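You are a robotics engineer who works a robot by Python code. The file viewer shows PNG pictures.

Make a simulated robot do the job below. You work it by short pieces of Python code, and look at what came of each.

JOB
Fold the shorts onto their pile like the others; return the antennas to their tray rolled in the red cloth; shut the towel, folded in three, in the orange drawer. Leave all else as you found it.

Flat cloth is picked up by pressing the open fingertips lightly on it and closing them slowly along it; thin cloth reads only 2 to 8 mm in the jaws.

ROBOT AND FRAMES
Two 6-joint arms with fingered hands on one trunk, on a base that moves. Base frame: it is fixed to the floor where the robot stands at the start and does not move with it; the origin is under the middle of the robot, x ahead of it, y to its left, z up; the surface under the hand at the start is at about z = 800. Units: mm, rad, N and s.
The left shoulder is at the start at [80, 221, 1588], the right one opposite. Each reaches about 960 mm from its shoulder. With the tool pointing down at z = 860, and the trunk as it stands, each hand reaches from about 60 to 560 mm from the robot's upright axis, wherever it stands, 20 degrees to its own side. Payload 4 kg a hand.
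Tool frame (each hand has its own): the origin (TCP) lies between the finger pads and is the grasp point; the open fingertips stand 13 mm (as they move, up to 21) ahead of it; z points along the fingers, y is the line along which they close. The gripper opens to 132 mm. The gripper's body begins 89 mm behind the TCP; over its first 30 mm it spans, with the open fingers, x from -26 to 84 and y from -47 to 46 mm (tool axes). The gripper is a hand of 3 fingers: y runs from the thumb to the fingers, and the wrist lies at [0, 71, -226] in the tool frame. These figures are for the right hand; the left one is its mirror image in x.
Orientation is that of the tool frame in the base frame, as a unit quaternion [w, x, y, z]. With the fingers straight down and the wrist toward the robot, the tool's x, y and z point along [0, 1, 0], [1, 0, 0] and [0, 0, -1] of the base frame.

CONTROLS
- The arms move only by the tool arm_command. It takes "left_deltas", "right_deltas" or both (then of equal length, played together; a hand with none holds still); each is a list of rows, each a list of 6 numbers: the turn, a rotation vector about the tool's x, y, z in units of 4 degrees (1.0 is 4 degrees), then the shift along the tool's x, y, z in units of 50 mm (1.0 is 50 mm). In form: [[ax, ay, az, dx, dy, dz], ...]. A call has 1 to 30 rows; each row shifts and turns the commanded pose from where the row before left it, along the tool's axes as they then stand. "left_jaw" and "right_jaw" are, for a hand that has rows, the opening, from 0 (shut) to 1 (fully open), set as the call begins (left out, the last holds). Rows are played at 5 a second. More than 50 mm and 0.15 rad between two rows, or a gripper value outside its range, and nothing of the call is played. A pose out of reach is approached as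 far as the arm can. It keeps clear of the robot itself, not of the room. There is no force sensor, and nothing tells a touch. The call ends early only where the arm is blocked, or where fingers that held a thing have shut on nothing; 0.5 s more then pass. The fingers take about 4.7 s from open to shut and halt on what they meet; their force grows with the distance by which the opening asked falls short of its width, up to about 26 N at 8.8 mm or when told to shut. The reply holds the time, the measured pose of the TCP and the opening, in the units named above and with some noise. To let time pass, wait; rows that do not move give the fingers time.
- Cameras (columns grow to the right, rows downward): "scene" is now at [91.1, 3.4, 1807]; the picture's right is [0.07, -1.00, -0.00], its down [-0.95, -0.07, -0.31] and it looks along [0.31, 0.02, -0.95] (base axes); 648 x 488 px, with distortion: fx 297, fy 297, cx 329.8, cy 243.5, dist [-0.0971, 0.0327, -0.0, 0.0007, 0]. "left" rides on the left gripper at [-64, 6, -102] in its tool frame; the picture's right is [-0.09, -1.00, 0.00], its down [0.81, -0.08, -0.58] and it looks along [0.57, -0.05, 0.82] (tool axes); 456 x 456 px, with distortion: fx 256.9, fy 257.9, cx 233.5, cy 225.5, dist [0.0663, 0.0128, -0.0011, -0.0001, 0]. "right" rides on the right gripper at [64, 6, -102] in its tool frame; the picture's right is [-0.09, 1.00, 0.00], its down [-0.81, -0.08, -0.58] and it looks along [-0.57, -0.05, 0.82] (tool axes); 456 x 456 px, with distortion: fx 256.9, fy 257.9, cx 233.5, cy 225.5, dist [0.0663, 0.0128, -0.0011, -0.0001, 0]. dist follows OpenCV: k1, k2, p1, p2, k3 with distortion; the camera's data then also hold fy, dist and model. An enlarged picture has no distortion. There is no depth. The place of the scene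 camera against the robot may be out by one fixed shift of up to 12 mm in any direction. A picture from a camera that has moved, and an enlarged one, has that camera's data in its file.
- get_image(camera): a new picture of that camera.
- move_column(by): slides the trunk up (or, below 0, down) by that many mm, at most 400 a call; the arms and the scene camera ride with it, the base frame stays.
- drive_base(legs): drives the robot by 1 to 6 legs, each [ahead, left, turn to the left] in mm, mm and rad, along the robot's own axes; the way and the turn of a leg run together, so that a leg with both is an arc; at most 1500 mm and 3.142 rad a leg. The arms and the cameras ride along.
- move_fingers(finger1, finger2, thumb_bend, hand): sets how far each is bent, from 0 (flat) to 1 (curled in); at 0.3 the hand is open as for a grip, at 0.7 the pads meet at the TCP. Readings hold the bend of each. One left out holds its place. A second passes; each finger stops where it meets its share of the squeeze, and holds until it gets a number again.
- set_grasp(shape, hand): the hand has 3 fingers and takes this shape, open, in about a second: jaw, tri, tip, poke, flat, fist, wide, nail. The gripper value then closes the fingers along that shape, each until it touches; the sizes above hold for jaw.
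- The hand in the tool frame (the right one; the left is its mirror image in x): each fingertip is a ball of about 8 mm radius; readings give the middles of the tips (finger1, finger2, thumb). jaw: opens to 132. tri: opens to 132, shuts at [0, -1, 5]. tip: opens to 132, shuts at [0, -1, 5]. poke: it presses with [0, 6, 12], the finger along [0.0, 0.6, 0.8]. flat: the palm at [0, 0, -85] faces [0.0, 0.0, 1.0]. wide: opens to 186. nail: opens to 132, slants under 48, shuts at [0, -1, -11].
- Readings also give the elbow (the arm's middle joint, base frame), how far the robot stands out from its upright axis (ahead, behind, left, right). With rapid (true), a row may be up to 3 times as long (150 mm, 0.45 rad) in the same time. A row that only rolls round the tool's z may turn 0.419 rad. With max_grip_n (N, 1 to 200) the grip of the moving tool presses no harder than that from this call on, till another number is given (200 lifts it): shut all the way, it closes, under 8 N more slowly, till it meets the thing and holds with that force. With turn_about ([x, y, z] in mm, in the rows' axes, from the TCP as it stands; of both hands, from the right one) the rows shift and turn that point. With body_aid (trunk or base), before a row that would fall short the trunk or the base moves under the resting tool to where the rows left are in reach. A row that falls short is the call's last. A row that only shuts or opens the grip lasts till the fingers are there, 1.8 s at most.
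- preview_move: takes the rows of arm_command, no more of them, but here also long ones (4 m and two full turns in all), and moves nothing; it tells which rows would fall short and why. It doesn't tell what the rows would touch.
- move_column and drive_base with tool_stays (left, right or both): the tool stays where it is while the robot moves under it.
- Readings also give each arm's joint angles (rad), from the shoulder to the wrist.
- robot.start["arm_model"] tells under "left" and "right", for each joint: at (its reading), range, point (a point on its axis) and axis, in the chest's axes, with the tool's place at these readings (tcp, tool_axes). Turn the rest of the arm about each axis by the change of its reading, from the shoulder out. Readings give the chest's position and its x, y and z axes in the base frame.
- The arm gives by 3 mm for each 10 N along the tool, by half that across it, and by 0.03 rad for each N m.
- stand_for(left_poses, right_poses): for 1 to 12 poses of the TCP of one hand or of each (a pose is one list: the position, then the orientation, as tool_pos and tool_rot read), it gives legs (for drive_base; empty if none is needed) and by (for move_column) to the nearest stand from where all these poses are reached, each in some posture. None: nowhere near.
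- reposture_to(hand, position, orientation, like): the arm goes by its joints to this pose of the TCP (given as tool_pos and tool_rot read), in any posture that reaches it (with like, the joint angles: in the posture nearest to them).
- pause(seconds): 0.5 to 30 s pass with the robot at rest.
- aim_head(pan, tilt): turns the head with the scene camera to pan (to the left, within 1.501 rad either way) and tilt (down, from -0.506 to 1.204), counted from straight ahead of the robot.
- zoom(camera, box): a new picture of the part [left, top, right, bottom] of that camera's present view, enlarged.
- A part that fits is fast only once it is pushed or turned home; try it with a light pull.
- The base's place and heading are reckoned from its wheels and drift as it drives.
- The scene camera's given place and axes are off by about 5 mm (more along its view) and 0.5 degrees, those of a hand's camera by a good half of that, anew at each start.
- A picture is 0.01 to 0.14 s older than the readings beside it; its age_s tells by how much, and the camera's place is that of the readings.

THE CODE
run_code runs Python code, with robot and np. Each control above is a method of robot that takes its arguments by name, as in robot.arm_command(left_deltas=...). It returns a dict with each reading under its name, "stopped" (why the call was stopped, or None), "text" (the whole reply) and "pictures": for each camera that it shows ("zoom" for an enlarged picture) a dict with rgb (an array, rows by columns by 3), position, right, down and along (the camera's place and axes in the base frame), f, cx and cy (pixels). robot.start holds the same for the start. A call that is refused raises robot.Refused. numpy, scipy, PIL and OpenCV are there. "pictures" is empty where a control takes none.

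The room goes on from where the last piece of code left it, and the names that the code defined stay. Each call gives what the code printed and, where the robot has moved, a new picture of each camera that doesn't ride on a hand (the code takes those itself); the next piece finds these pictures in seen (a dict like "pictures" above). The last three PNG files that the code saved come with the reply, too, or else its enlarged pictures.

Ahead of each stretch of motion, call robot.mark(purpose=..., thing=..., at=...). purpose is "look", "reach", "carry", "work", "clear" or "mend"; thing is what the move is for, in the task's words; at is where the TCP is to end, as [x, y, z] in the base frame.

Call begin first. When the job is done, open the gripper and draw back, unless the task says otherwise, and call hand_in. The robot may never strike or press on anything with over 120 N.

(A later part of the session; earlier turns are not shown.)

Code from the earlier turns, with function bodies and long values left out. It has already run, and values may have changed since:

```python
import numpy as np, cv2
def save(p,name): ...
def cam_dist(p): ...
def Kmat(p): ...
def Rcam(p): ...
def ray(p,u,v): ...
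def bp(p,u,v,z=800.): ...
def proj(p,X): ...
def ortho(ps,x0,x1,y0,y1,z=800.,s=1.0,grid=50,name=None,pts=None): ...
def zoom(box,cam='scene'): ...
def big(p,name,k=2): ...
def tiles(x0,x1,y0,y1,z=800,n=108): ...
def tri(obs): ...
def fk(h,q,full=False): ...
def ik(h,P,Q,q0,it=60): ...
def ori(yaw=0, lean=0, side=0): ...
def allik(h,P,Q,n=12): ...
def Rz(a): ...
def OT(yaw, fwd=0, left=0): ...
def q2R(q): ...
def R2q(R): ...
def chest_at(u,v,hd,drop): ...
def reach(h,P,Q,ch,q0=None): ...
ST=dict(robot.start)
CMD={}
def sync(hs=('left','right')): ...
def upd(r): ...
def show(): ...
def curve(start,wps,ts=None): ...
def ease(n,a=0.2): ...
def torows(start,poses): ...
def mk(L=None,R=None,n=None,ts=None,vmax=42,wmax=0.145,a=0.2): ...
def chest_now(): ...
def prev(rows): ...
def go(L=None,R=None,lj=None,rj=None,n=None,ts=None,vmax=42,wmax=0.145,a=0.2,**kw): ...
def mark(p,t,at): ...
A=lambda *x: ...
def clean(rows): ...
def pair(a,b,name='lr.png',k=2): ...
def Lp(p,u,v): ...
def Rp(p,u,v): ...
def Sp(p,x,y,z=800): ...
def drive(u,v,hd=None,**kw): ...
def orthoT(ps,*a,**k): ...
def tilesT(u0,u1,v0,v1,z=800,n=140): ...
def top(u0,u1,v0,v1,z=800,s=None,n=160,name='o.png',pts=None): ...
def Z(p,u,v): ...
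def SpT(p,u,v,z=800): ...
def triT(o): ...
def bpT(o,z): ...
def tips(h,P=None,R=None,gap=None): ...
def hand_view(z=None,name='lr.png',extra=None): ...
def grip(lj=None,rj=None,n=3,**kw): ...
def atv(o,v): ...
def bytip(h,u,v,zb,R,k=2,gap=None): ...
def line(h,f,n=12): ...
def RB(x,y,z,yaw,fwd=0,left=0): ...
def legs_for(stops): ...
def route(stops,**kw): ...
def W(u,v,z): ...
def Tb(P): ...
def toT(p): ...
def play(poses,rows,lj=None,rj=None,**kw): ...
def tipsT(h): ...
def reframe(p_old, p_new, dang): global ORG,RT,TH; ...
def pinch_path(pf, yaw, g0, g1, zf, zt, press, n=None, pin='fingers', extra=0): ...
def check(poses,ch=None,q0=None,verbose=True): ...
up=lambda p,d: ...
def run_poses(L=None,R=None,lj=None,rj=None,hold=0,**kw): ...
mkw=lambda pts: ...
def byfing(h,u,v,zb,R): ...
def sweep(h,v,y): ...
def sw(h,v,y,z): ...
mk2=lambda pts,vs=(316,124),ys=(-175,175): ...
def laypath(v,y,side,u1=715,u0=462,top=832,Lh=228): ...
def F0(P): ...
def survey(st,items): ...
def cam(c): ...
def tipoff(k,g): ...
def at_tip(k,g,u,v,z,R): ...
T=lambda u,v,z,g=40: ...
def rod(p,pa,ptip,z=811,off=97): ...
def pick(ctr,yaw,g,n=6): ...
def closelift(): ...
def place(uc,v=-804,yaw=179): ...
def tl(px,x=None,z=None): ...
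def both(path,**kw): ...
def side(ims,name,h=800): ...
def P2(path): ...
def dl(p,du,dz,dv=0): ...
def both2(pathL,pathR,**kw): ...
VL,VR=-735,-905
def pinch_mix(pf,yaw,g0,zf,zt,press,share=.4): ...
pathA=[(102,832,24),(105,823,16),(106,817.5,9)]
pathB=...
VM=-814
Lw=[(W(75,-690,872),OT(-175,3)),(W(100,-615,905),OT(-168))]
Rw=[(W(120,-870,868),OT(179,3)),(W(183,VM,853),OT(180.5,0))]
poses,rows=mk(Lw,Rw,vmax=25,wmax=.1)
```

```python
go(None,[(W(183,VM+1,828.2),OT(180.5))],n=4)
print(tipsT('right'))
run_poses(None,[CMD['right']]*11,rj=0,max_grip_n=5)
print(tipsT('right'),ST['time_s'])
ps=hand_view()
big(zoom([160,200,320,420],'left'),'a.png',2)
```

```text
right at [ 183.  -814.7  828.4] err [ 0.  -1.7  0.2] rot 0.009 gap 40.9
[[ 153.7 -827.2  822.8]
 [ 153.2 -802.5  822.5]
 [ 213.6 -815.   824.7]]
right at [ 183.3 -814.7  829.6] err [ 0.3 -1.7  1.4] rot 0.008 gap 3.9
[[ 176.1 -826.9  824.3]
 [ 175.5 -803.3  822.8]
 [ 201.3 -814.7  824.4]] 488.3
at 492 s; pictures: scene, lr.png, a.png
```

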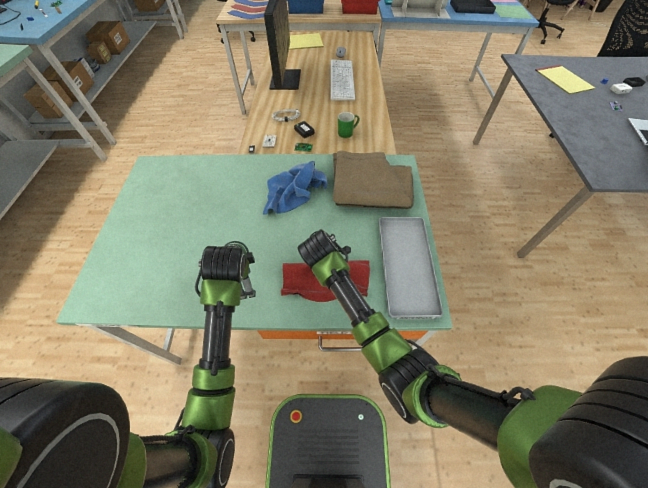

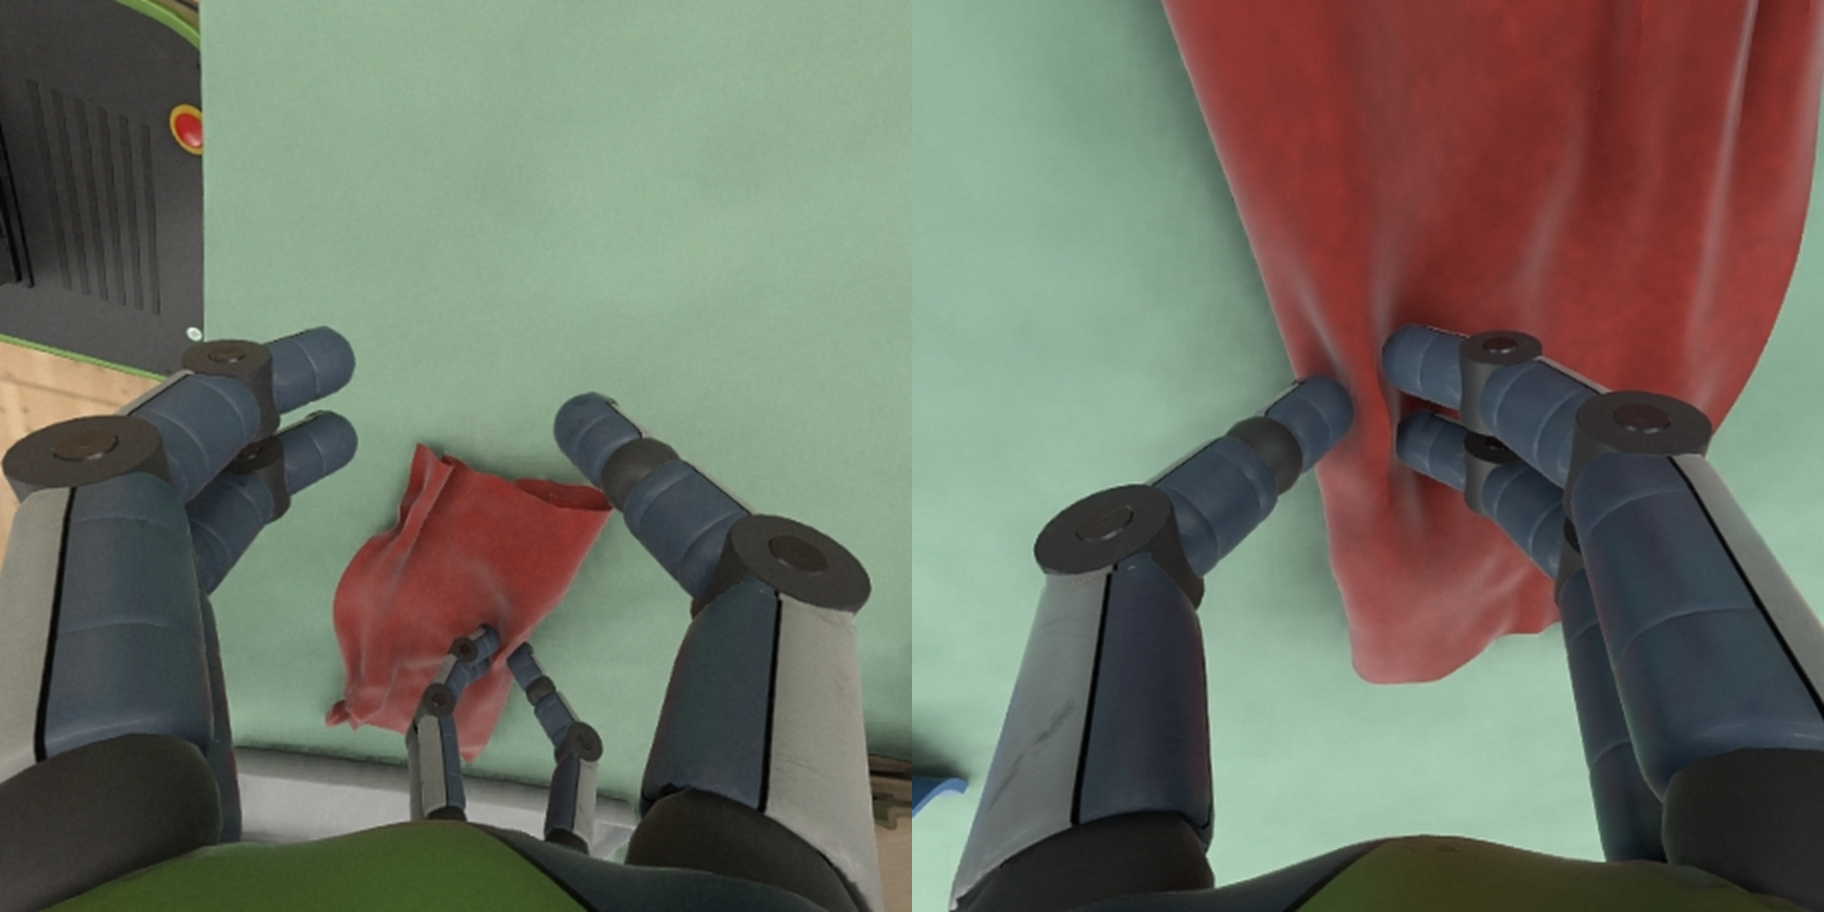

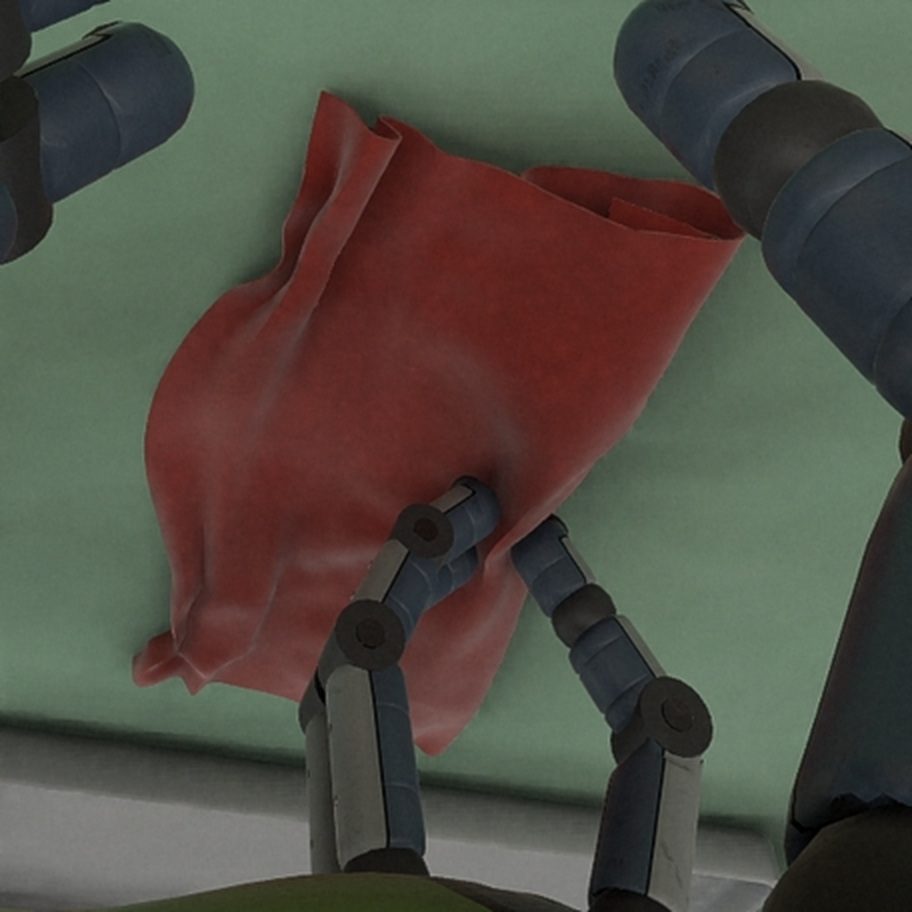

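```python
mark('carry','roll of antennas into its tray',W(210,-1080,840))
r0=CMD['right']
run_poses(None,[dl(r0,0,d) for d in(0,1,3,6,10,15,21,28)],rj=0,max_grip_n=6)
print(tipsT('right'),ST['time_s'])
ps=hand_view()
big(zoom([160,200,320,420],'left'),'a.png',2)
```

```text
right at [ 182.7 -814.4  855.8] err [-0.3 -1.4 -0.4] rot 0.007 gap 1.1
[[ 181.8 -826.7  852.3]
 [ 180.5 -802.4  851.2]
 [ 194.  -813.9  852.3]] 493.9
at 494 s; pictures: scene, lr.png, a.png
```

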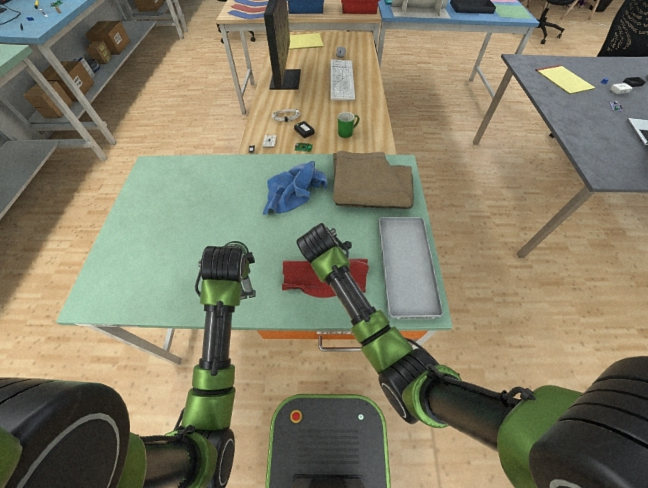

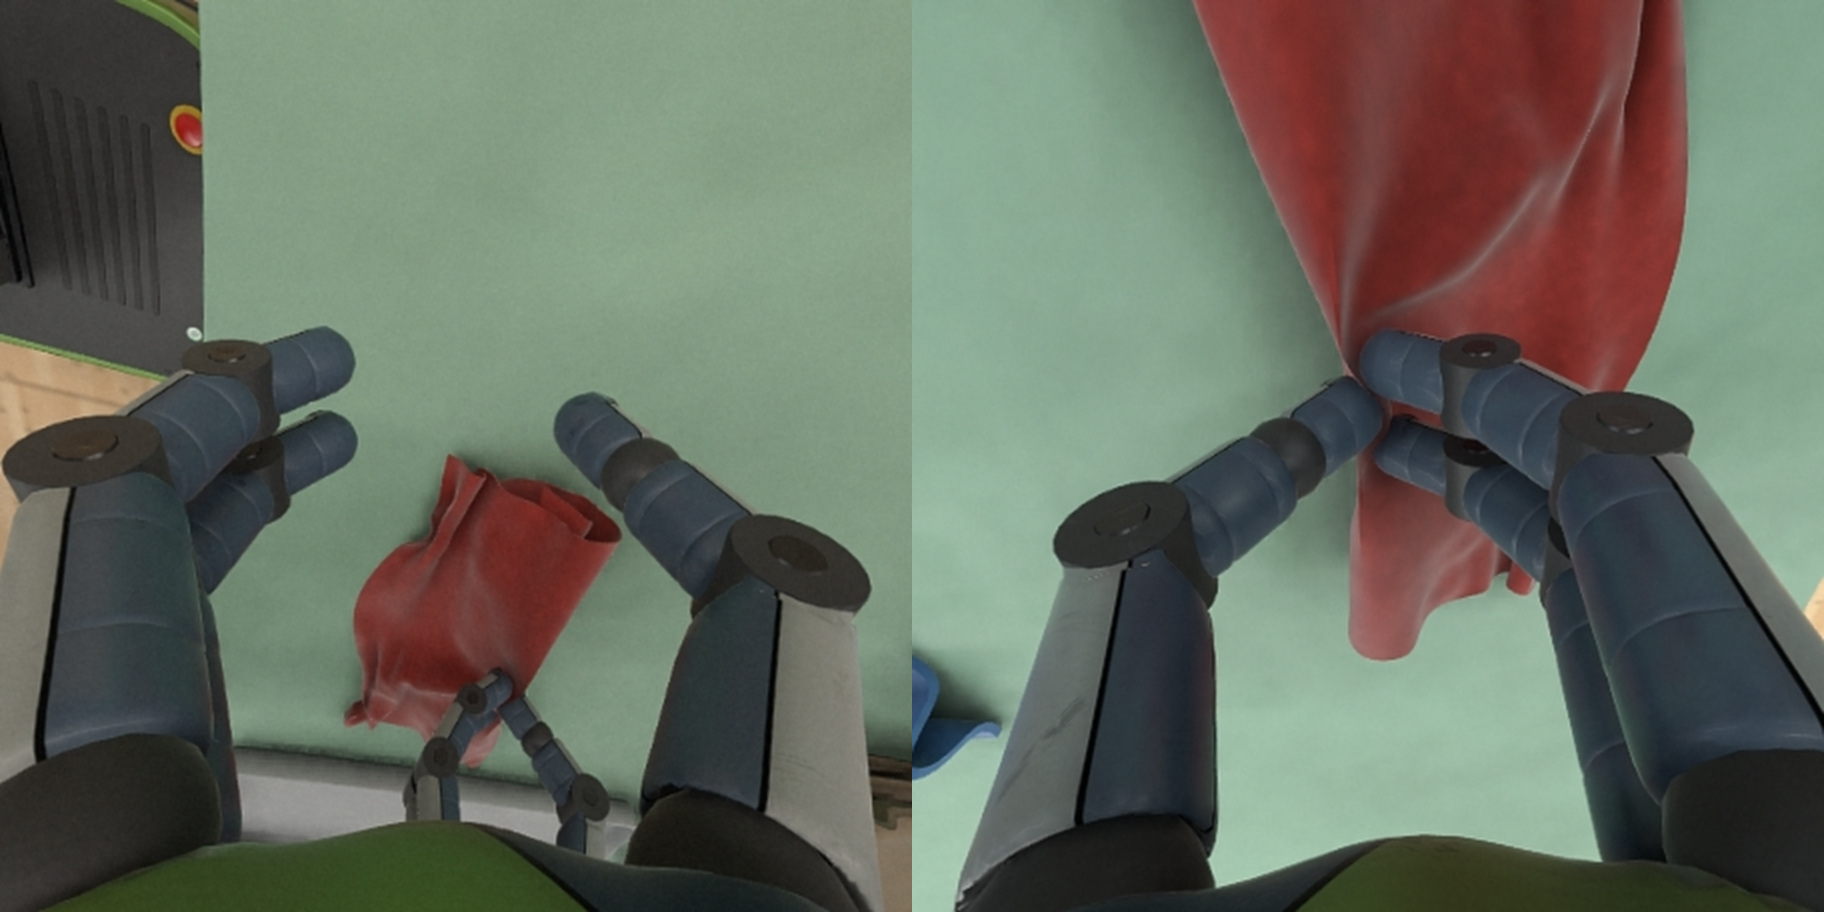

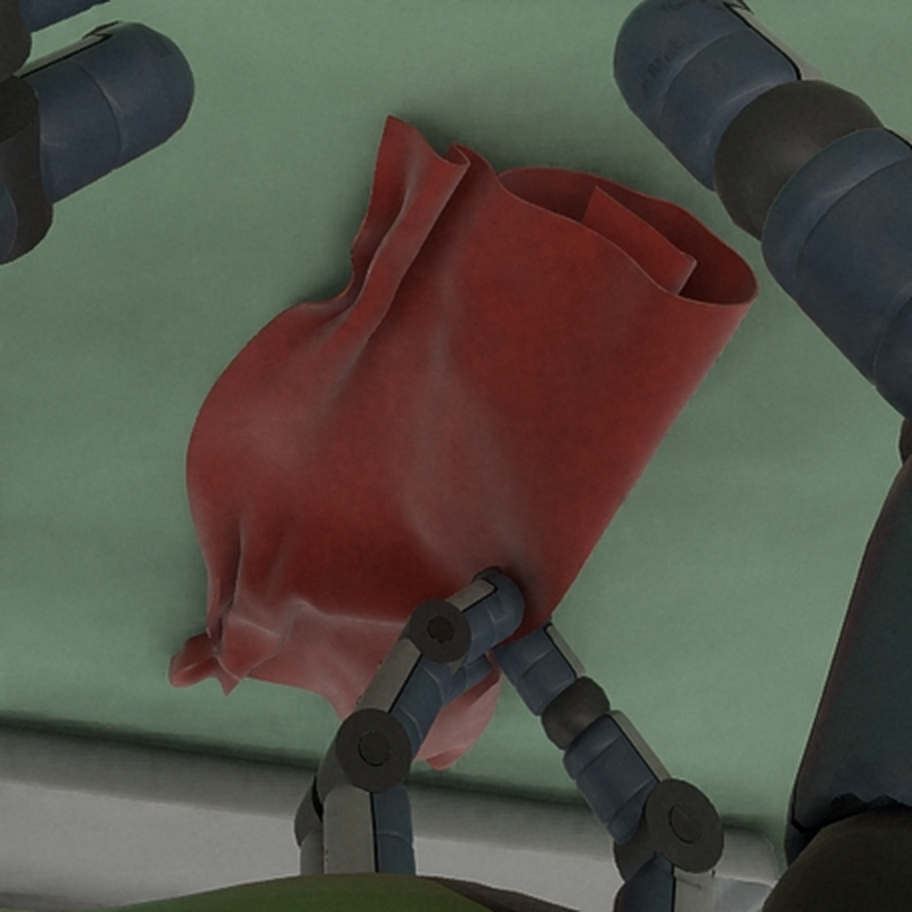

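```python
mark('mend','roll of antennas: grip it lower',W(180,VM,815))
run_poses(None,[dl(r0,-1,20),dl(r0,-3,11),dl(r0,-5,5)],rj=0)
run_poses(None,[dl(r0,-6,d) for d in(4,4,4,4,5,6,7,8,8,6)],rj=54,max_grip_n=200)
print(tipsT('right'))
ps=hand_view(808)
```

```text
right at [ 178.8 -814.4  836.8] err [ 0.8 -1.4  3.6] rot 0.008 gap 1.4
right at [ 177.1 -815.   833.8] err [ 0.1 -2.  -0.4] rot 0.006 gap 54.6
[[ 141.3 -828.4  828.3]
 [ 141.5 -804.   828.5]
 [ 213.2 -814.6  830.5]]
at 498 s; pictures: scene, lr.png
```

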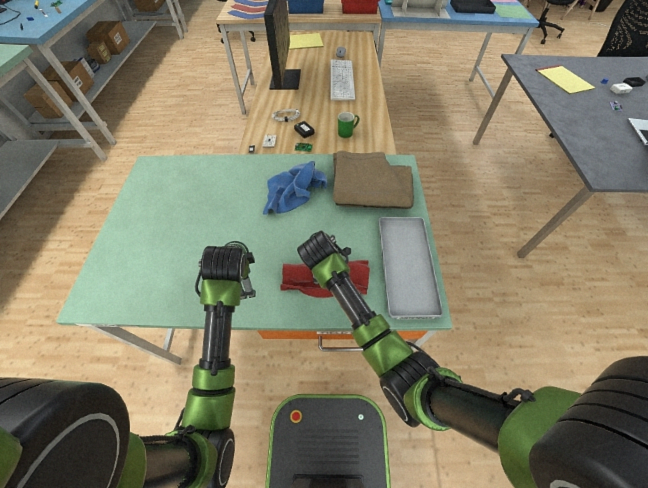

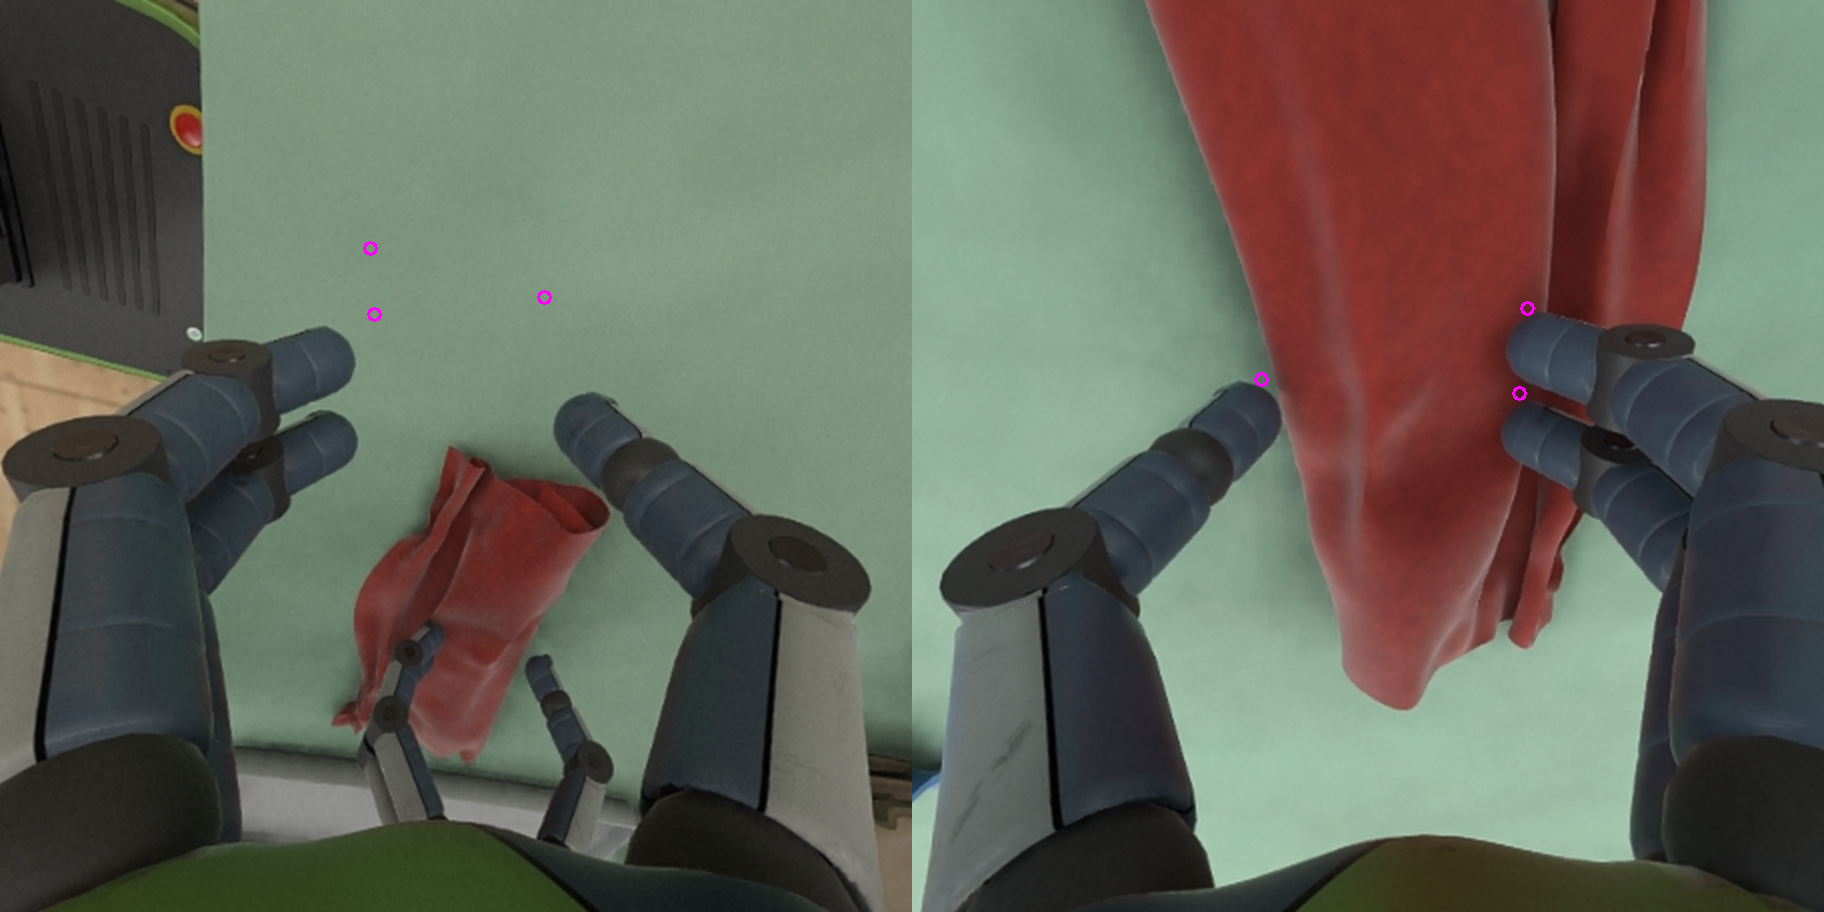

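```python
Rg=OT(180.5)
pathA=[(181,833),(181,829),(179,823),(177,818),(175,815),(172.5,814.2),(170,814.2),(167,814.2)]
run_poses(None,[(W(u,VM+1,z),Rg) for u,z in pathA],rj=90)
print(tipsT('right'))
pathB=[(168,816.5),(170,817.5),(172,817.5),(174,817.5),(176,817.5),(178,817),(180,816)]
run_poses(None,[(W(u,VM+1,z),Rg) for u,z in pathB],rj=52)
print(tipsT('right'))
run_poses(None,[(W(181,VM+1,814.6),Rg)]*10,rj=0,max_grip_n=5)
print(tipsT('right'),ST['time_s'])
ps=hand_view()
big(zoom([160,200,320,420],'left'),'a.png',2)
```

```text
right at [ 167.1 -814.9  814.3] err [ 0.1 -1.9  0.1] rot 0.004 gap 89.0
[[ 114.5 -826.8  809.4]
 [ 113.8 -803.3  809.5]
 [ 221.  -814.9  809.9]]
right at [ 180.1 -814.7  819.5] err [ 0.1 -1.7  3.5] rot 0.008 gap 30.2
[[ 158.  -827.   814.6]
 [ 156.4 -803.2  814.1]
 [ 202.2 -815.   817. ]]
right at [ 181.6 -814.3  818.8] err [ 0.6 -1.3  4.2] rot 0.006 gap 30.5
[[ 157.7 -826.2  814. ]
 [ 157.4 -802.2  813.1]
 [ 204.1 -814.2  814.3]] 503.9
at 504 s; pictures: scene, lr.png, a.png
```

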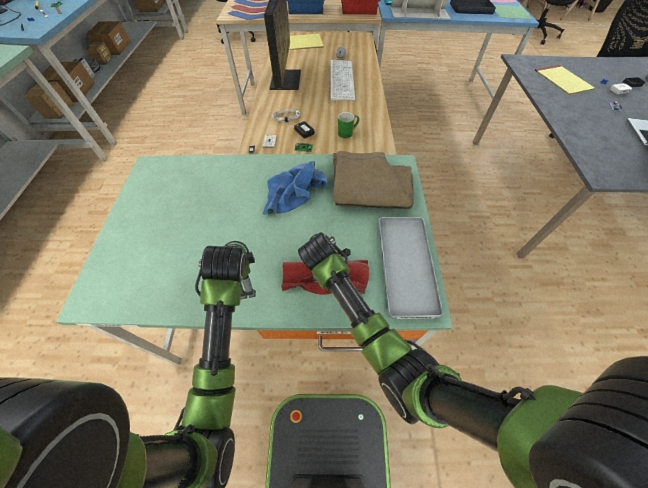

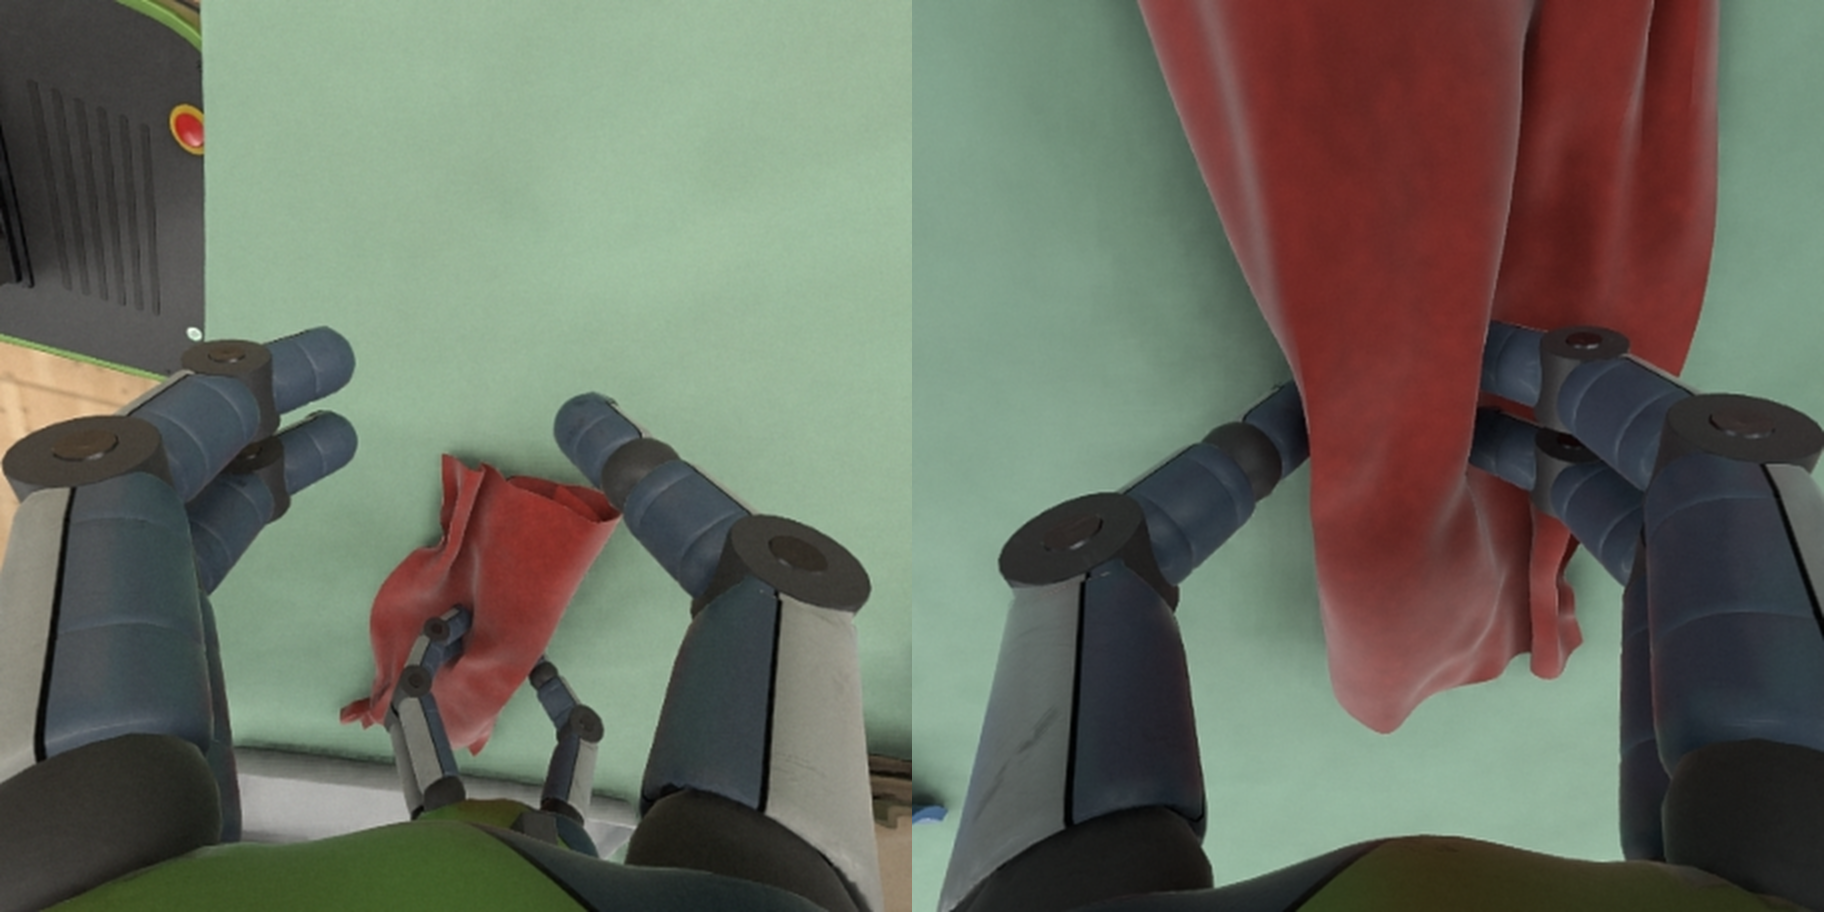

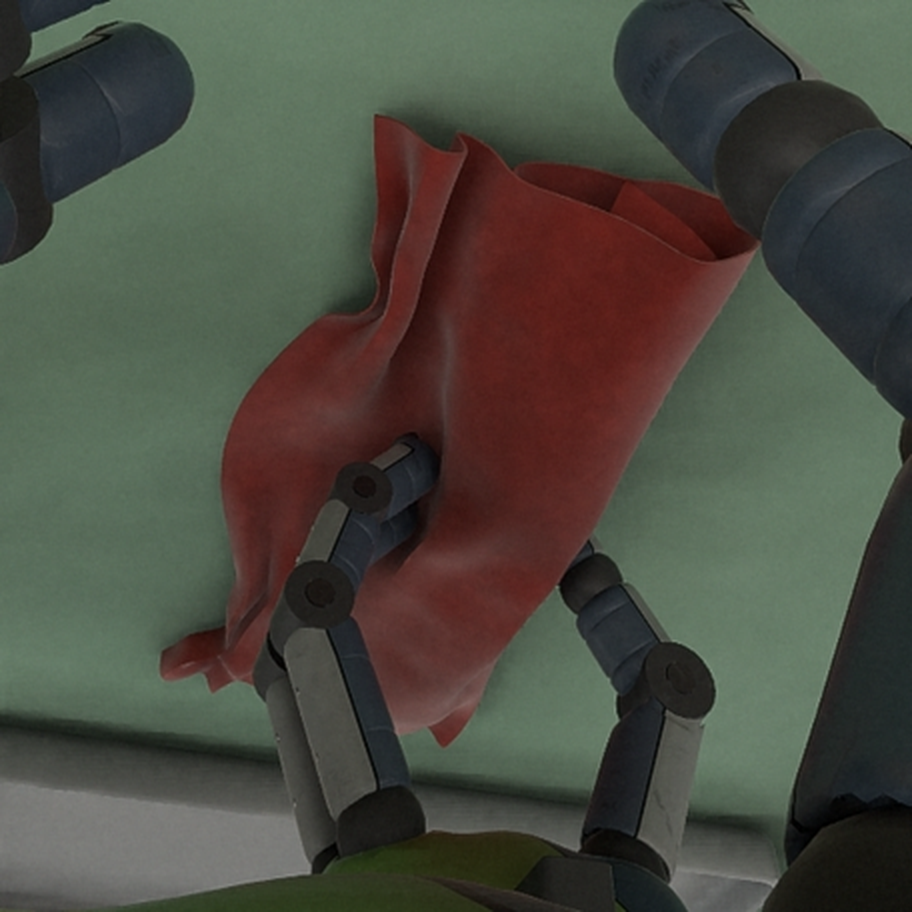

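```python
show()
pl,pr=hand_view(815,'hv.png')
```

```text
left T [  99.  -615.   904.6] y [-0.98 -0.21 -0.  ] z [ 0. -0. -1.] gap 49.8 q [-0.03 -0.15  0.    2.1  -0.16 -1.26 -2.9 ] tips [[-12.1, 33.7, 6.6], [12.4, 32.8, 5.8], [-0.5, -32.9, 3.7]]
right T [ 181.6 -814.3  818.8] y [-1.   -0.01 -0.  ] z [ 0.   -0.01 -1.  ] gap 30.5 q [-0.56  0.22  0.    1.41 -0.41 -1.05 -2.49] tips [[11.6, 24.0, 4.8], [-12.4, 24.1, 5.6], [0.0, -22.5, 4.6]]
base T [-363. -840.] hd -0.1 chest z 1417.0 t 503.9 stopped None
at 504 s; pictures: hv.png
```

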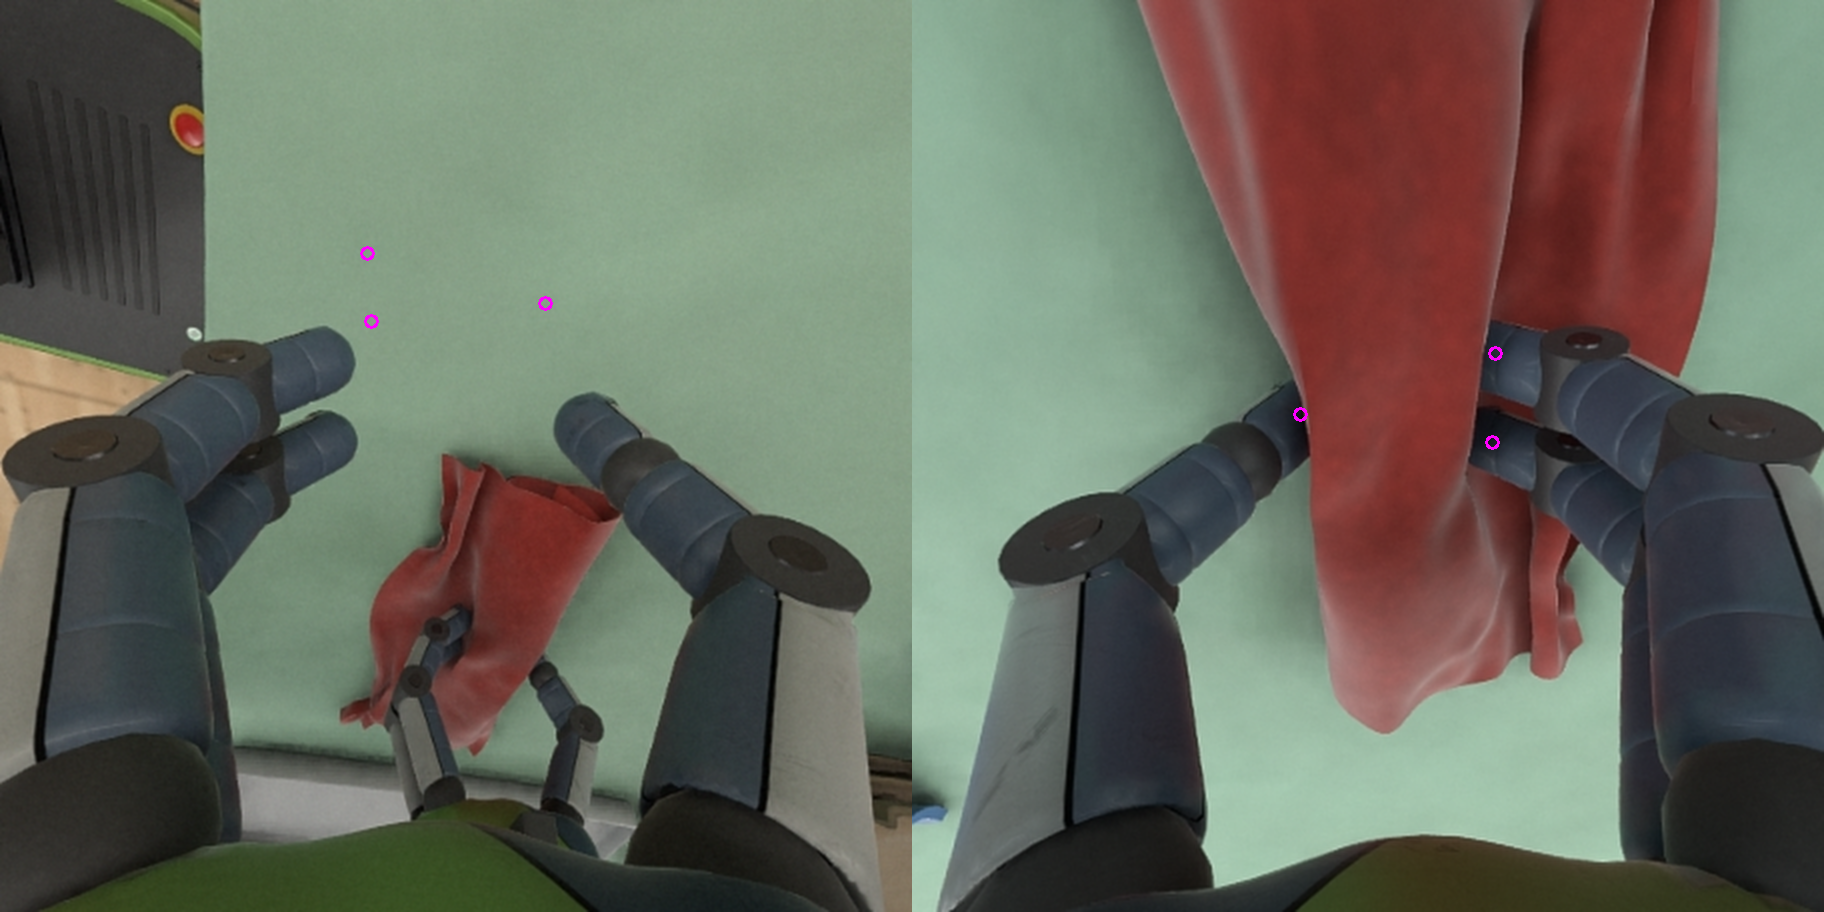

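```python
s=cam('scene'); big(s,'s.png',2)
c=proj(s,np.array([W(181,-814,815)]))[0]; print(c)
z1=zoom([c[0]-110,c[1]-80,c[0]+110,c[1]+80])
z2=zoom([150,200,330,400],'left')
side([z1,z2],'z.png',800)
```

```text
[321.40386239 270.09002065]
at 504 s; pictures: s.png, z.png
```

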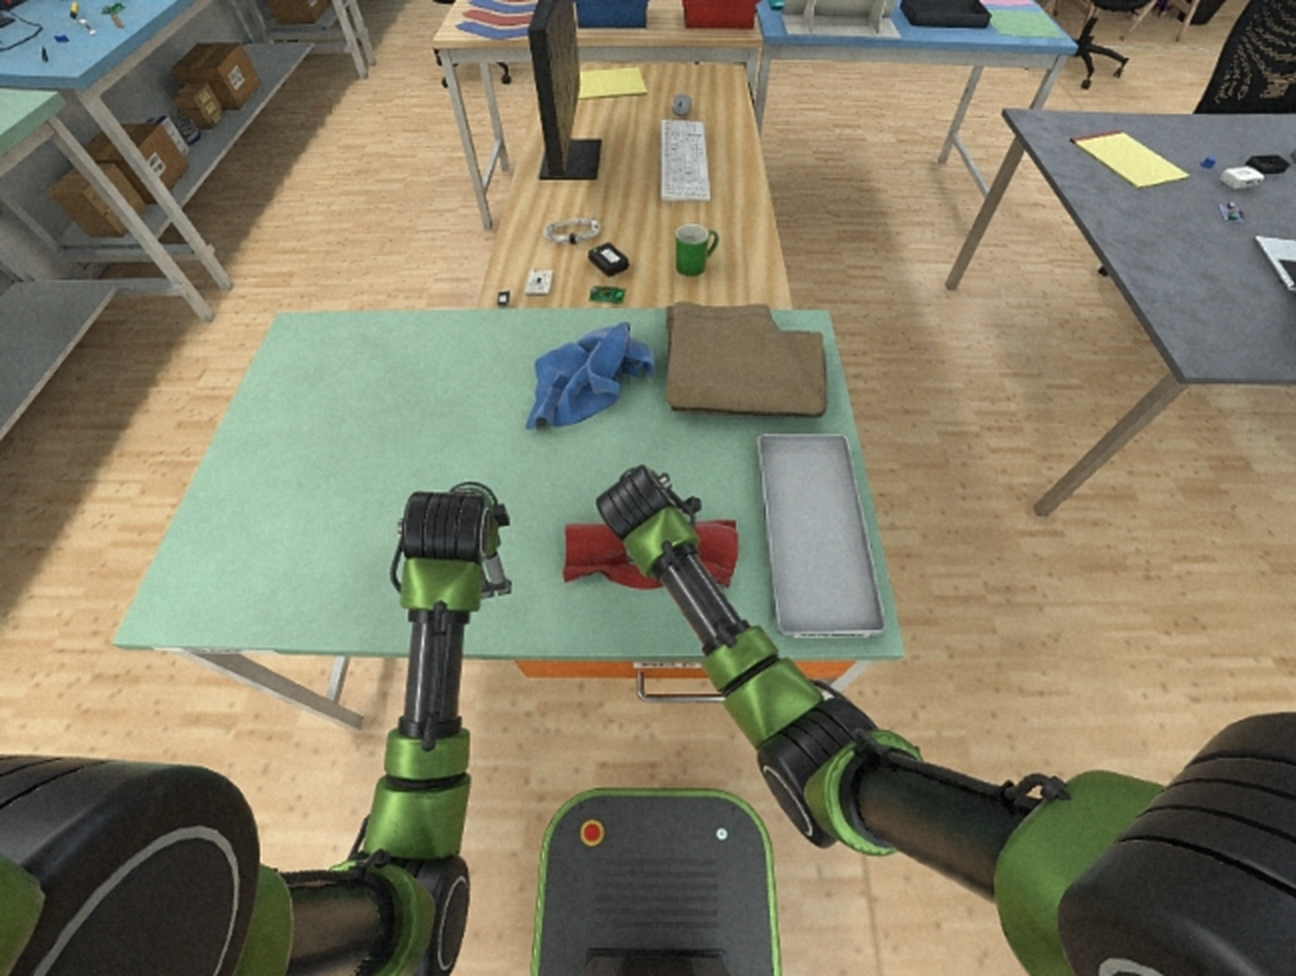

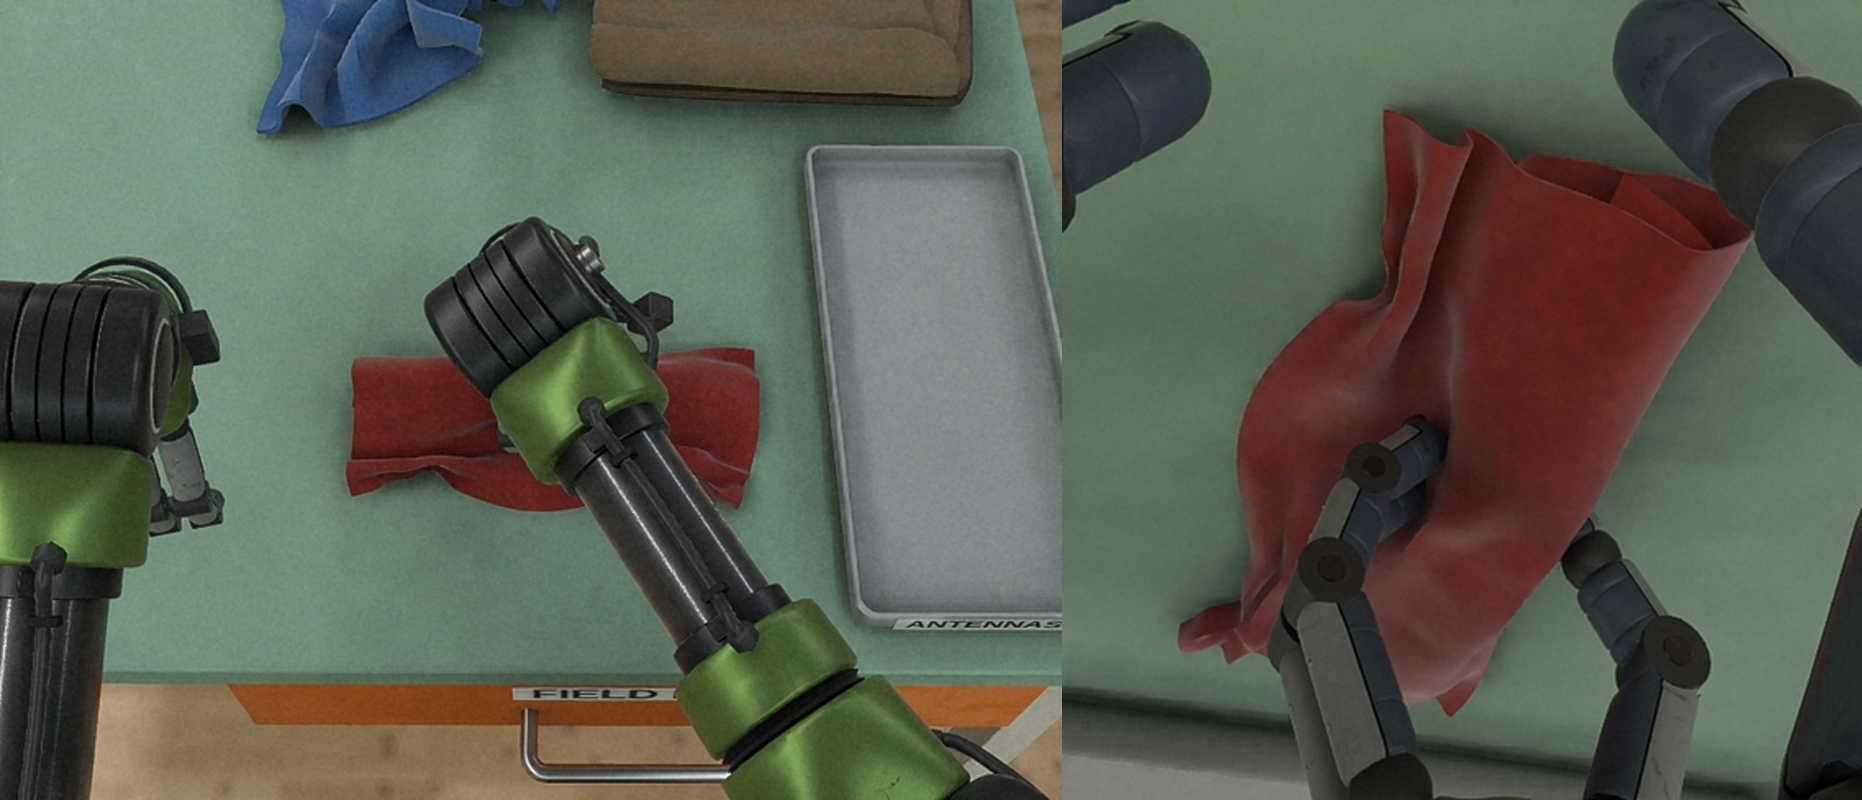

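```python
mark('carry','antennas rolled in the red cloth',W(207,-1085,830))
P0,R0=CMD['right']
r=run_poses(R=[(P0+A(0,0,d),R0) for d in (1.5,3,4.5,6,7.5,9,11,13,15.5,18)],rj=0,max_grip_n=6)
show()
pl,pr=hand_view(None,'hv.png')
```

```text
right at [ 181.1 -814.9  832.4] err [ 0.1 -1.9 -0.2] rot 0.006 gap 16.5
left T [  99.5 -614.8  904.4] y [-0.98 -0.21 -0.  ] z [ 0. -0. -1.] gap 49.8 q [-0.03 -0.16  0.    2.1  -0.16 -1.26 -2.9 ] tips [[-12.1, 33.7, 6.6], [12.4, 32.8, 5.8], [-0.5, -32.9, 3.7]]
right T [ 181.1 -814.9  832.4] y [-1.   -0.01 -0.  ] z [ 0.   -0.01 -1.  ] gap 16.5 q [-0.56  0.22  0.    1.46 -0.4  -1.09 -2.51] tips [[11.5, 11.6, 2.4], [-11.6, 11.5, 4.6], [0.0, -11.8, 1.8]]
base T [-363. -840.] hd -0.1 chest z 1417.0 t 506.5 stopped None
at 506 s; pictures: scene, hv.png
```

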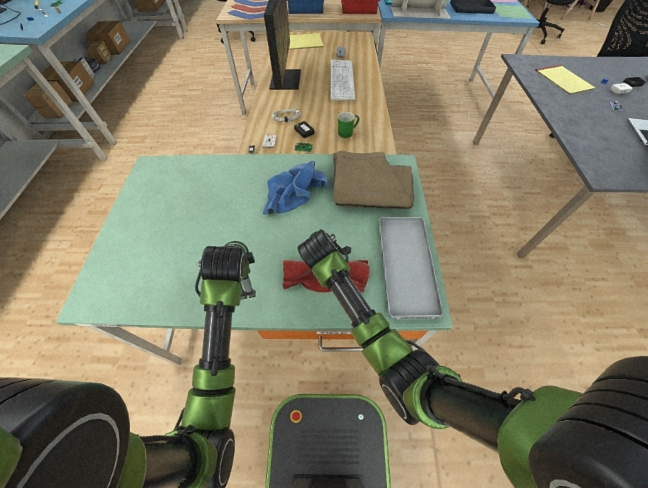

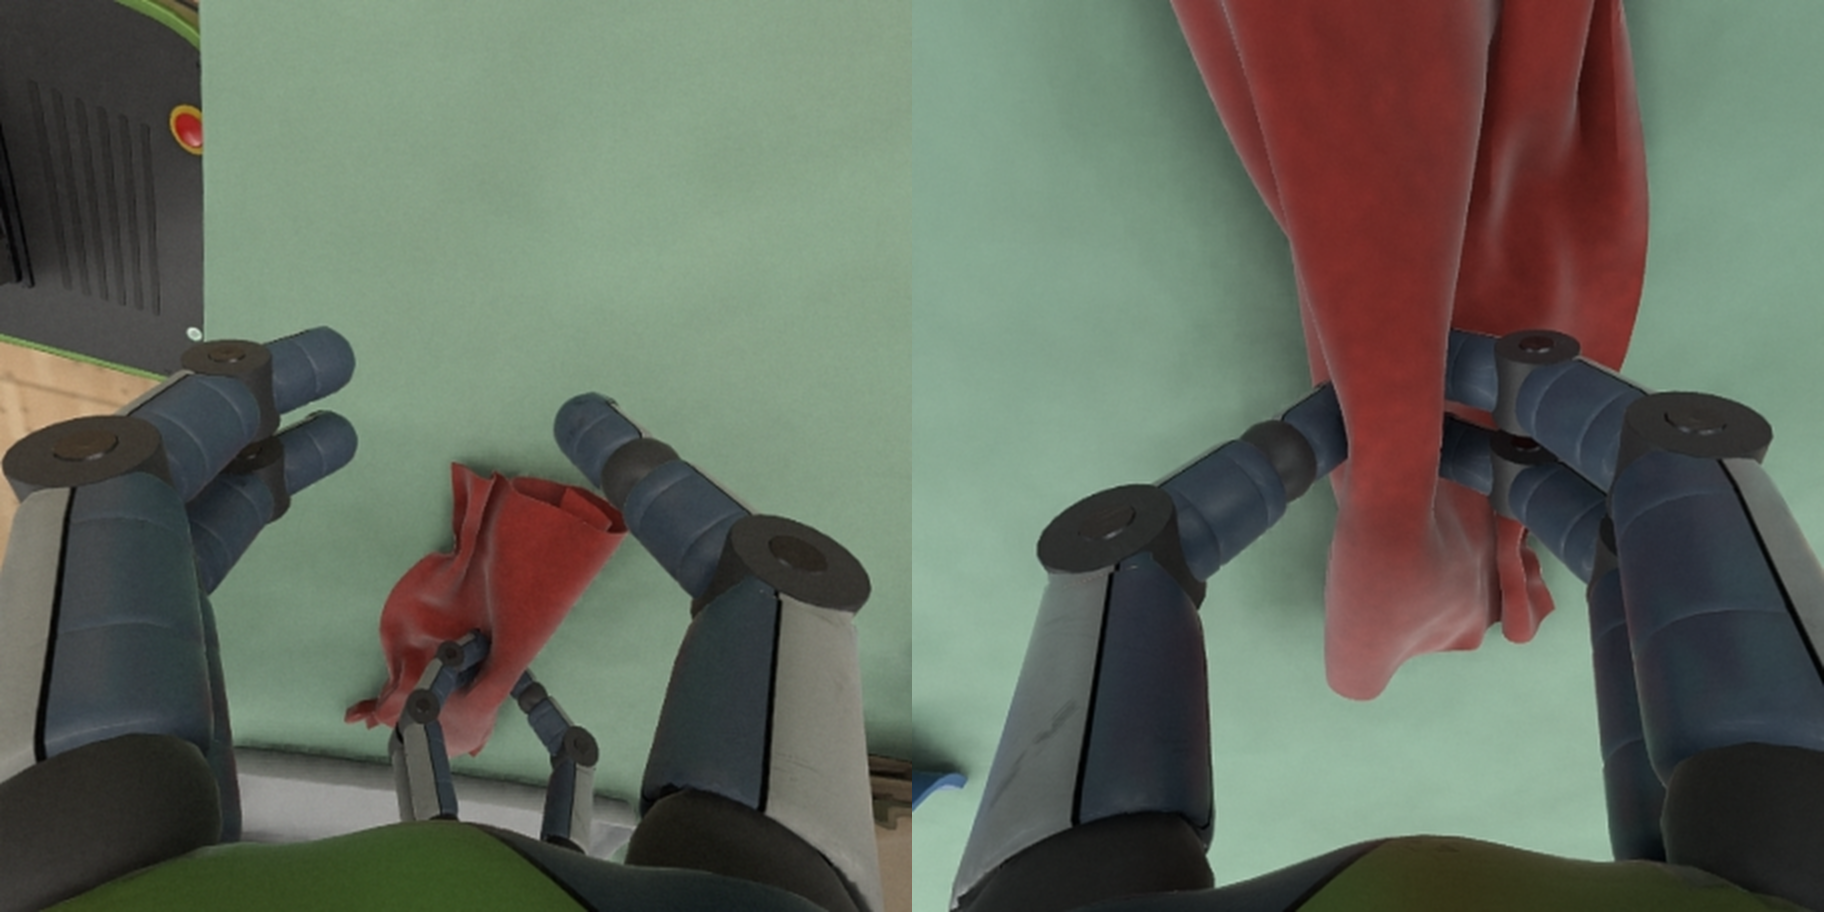

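```python
P0,R0=CMD['right']
r=run_poses(R=[(P0+A(0,0,d),R0) for d in (2.5,5.5,9,13,17,21,25,28,30)],rj=0,max_grip_n=7)
show()
pl,pr=hand_view(None,'hv.png')
s=cam('scene');c=proj(s,np.array([W(181,-814,840)]))[0]
z1=zoom([c[0]-80,c[1]-60,c[0]+80,c[1]+60])
z2=zoom([150,200,330,400],'left')
side([z1,z2],'z.png',800)
```

```text
right at [ 180.9 -814.8  862.6] err [-0.1 -1.8  0. ] rot 0.006 gap 3.6
left T [  99.5 -614.8  904.3] y [-0.98 -0.21 -0.  ] z [ 0. -0. -1.] gap 49.8 q [-0.03 -0.16  0.    2.1  -0.16 -1.26 -2.9 ] tips [[-12.1, 33.7, 6.6], [12.4, 32.8, 5.8], [-0.5, -32.9, 3.7]]
right T [ 180.9 -814.8  862.6] y [-1.   -0.01 -0.  ] z [ 0.   -0.01 -1.  ] gap 3.6 q [-0.56  0.22  0.    1.54 -0.38 -1.17 -2.55] tips [[12.5, 6.1, 4.6], [-11.8, 5.4, 4.0], [-0.3, -6.5, 2.2]]
base T [-363. -840.] hd -0.1 chest z 1417.0 t 508.9 stopped None
at 510 s; pictures: scene, hv.png, z.png
```

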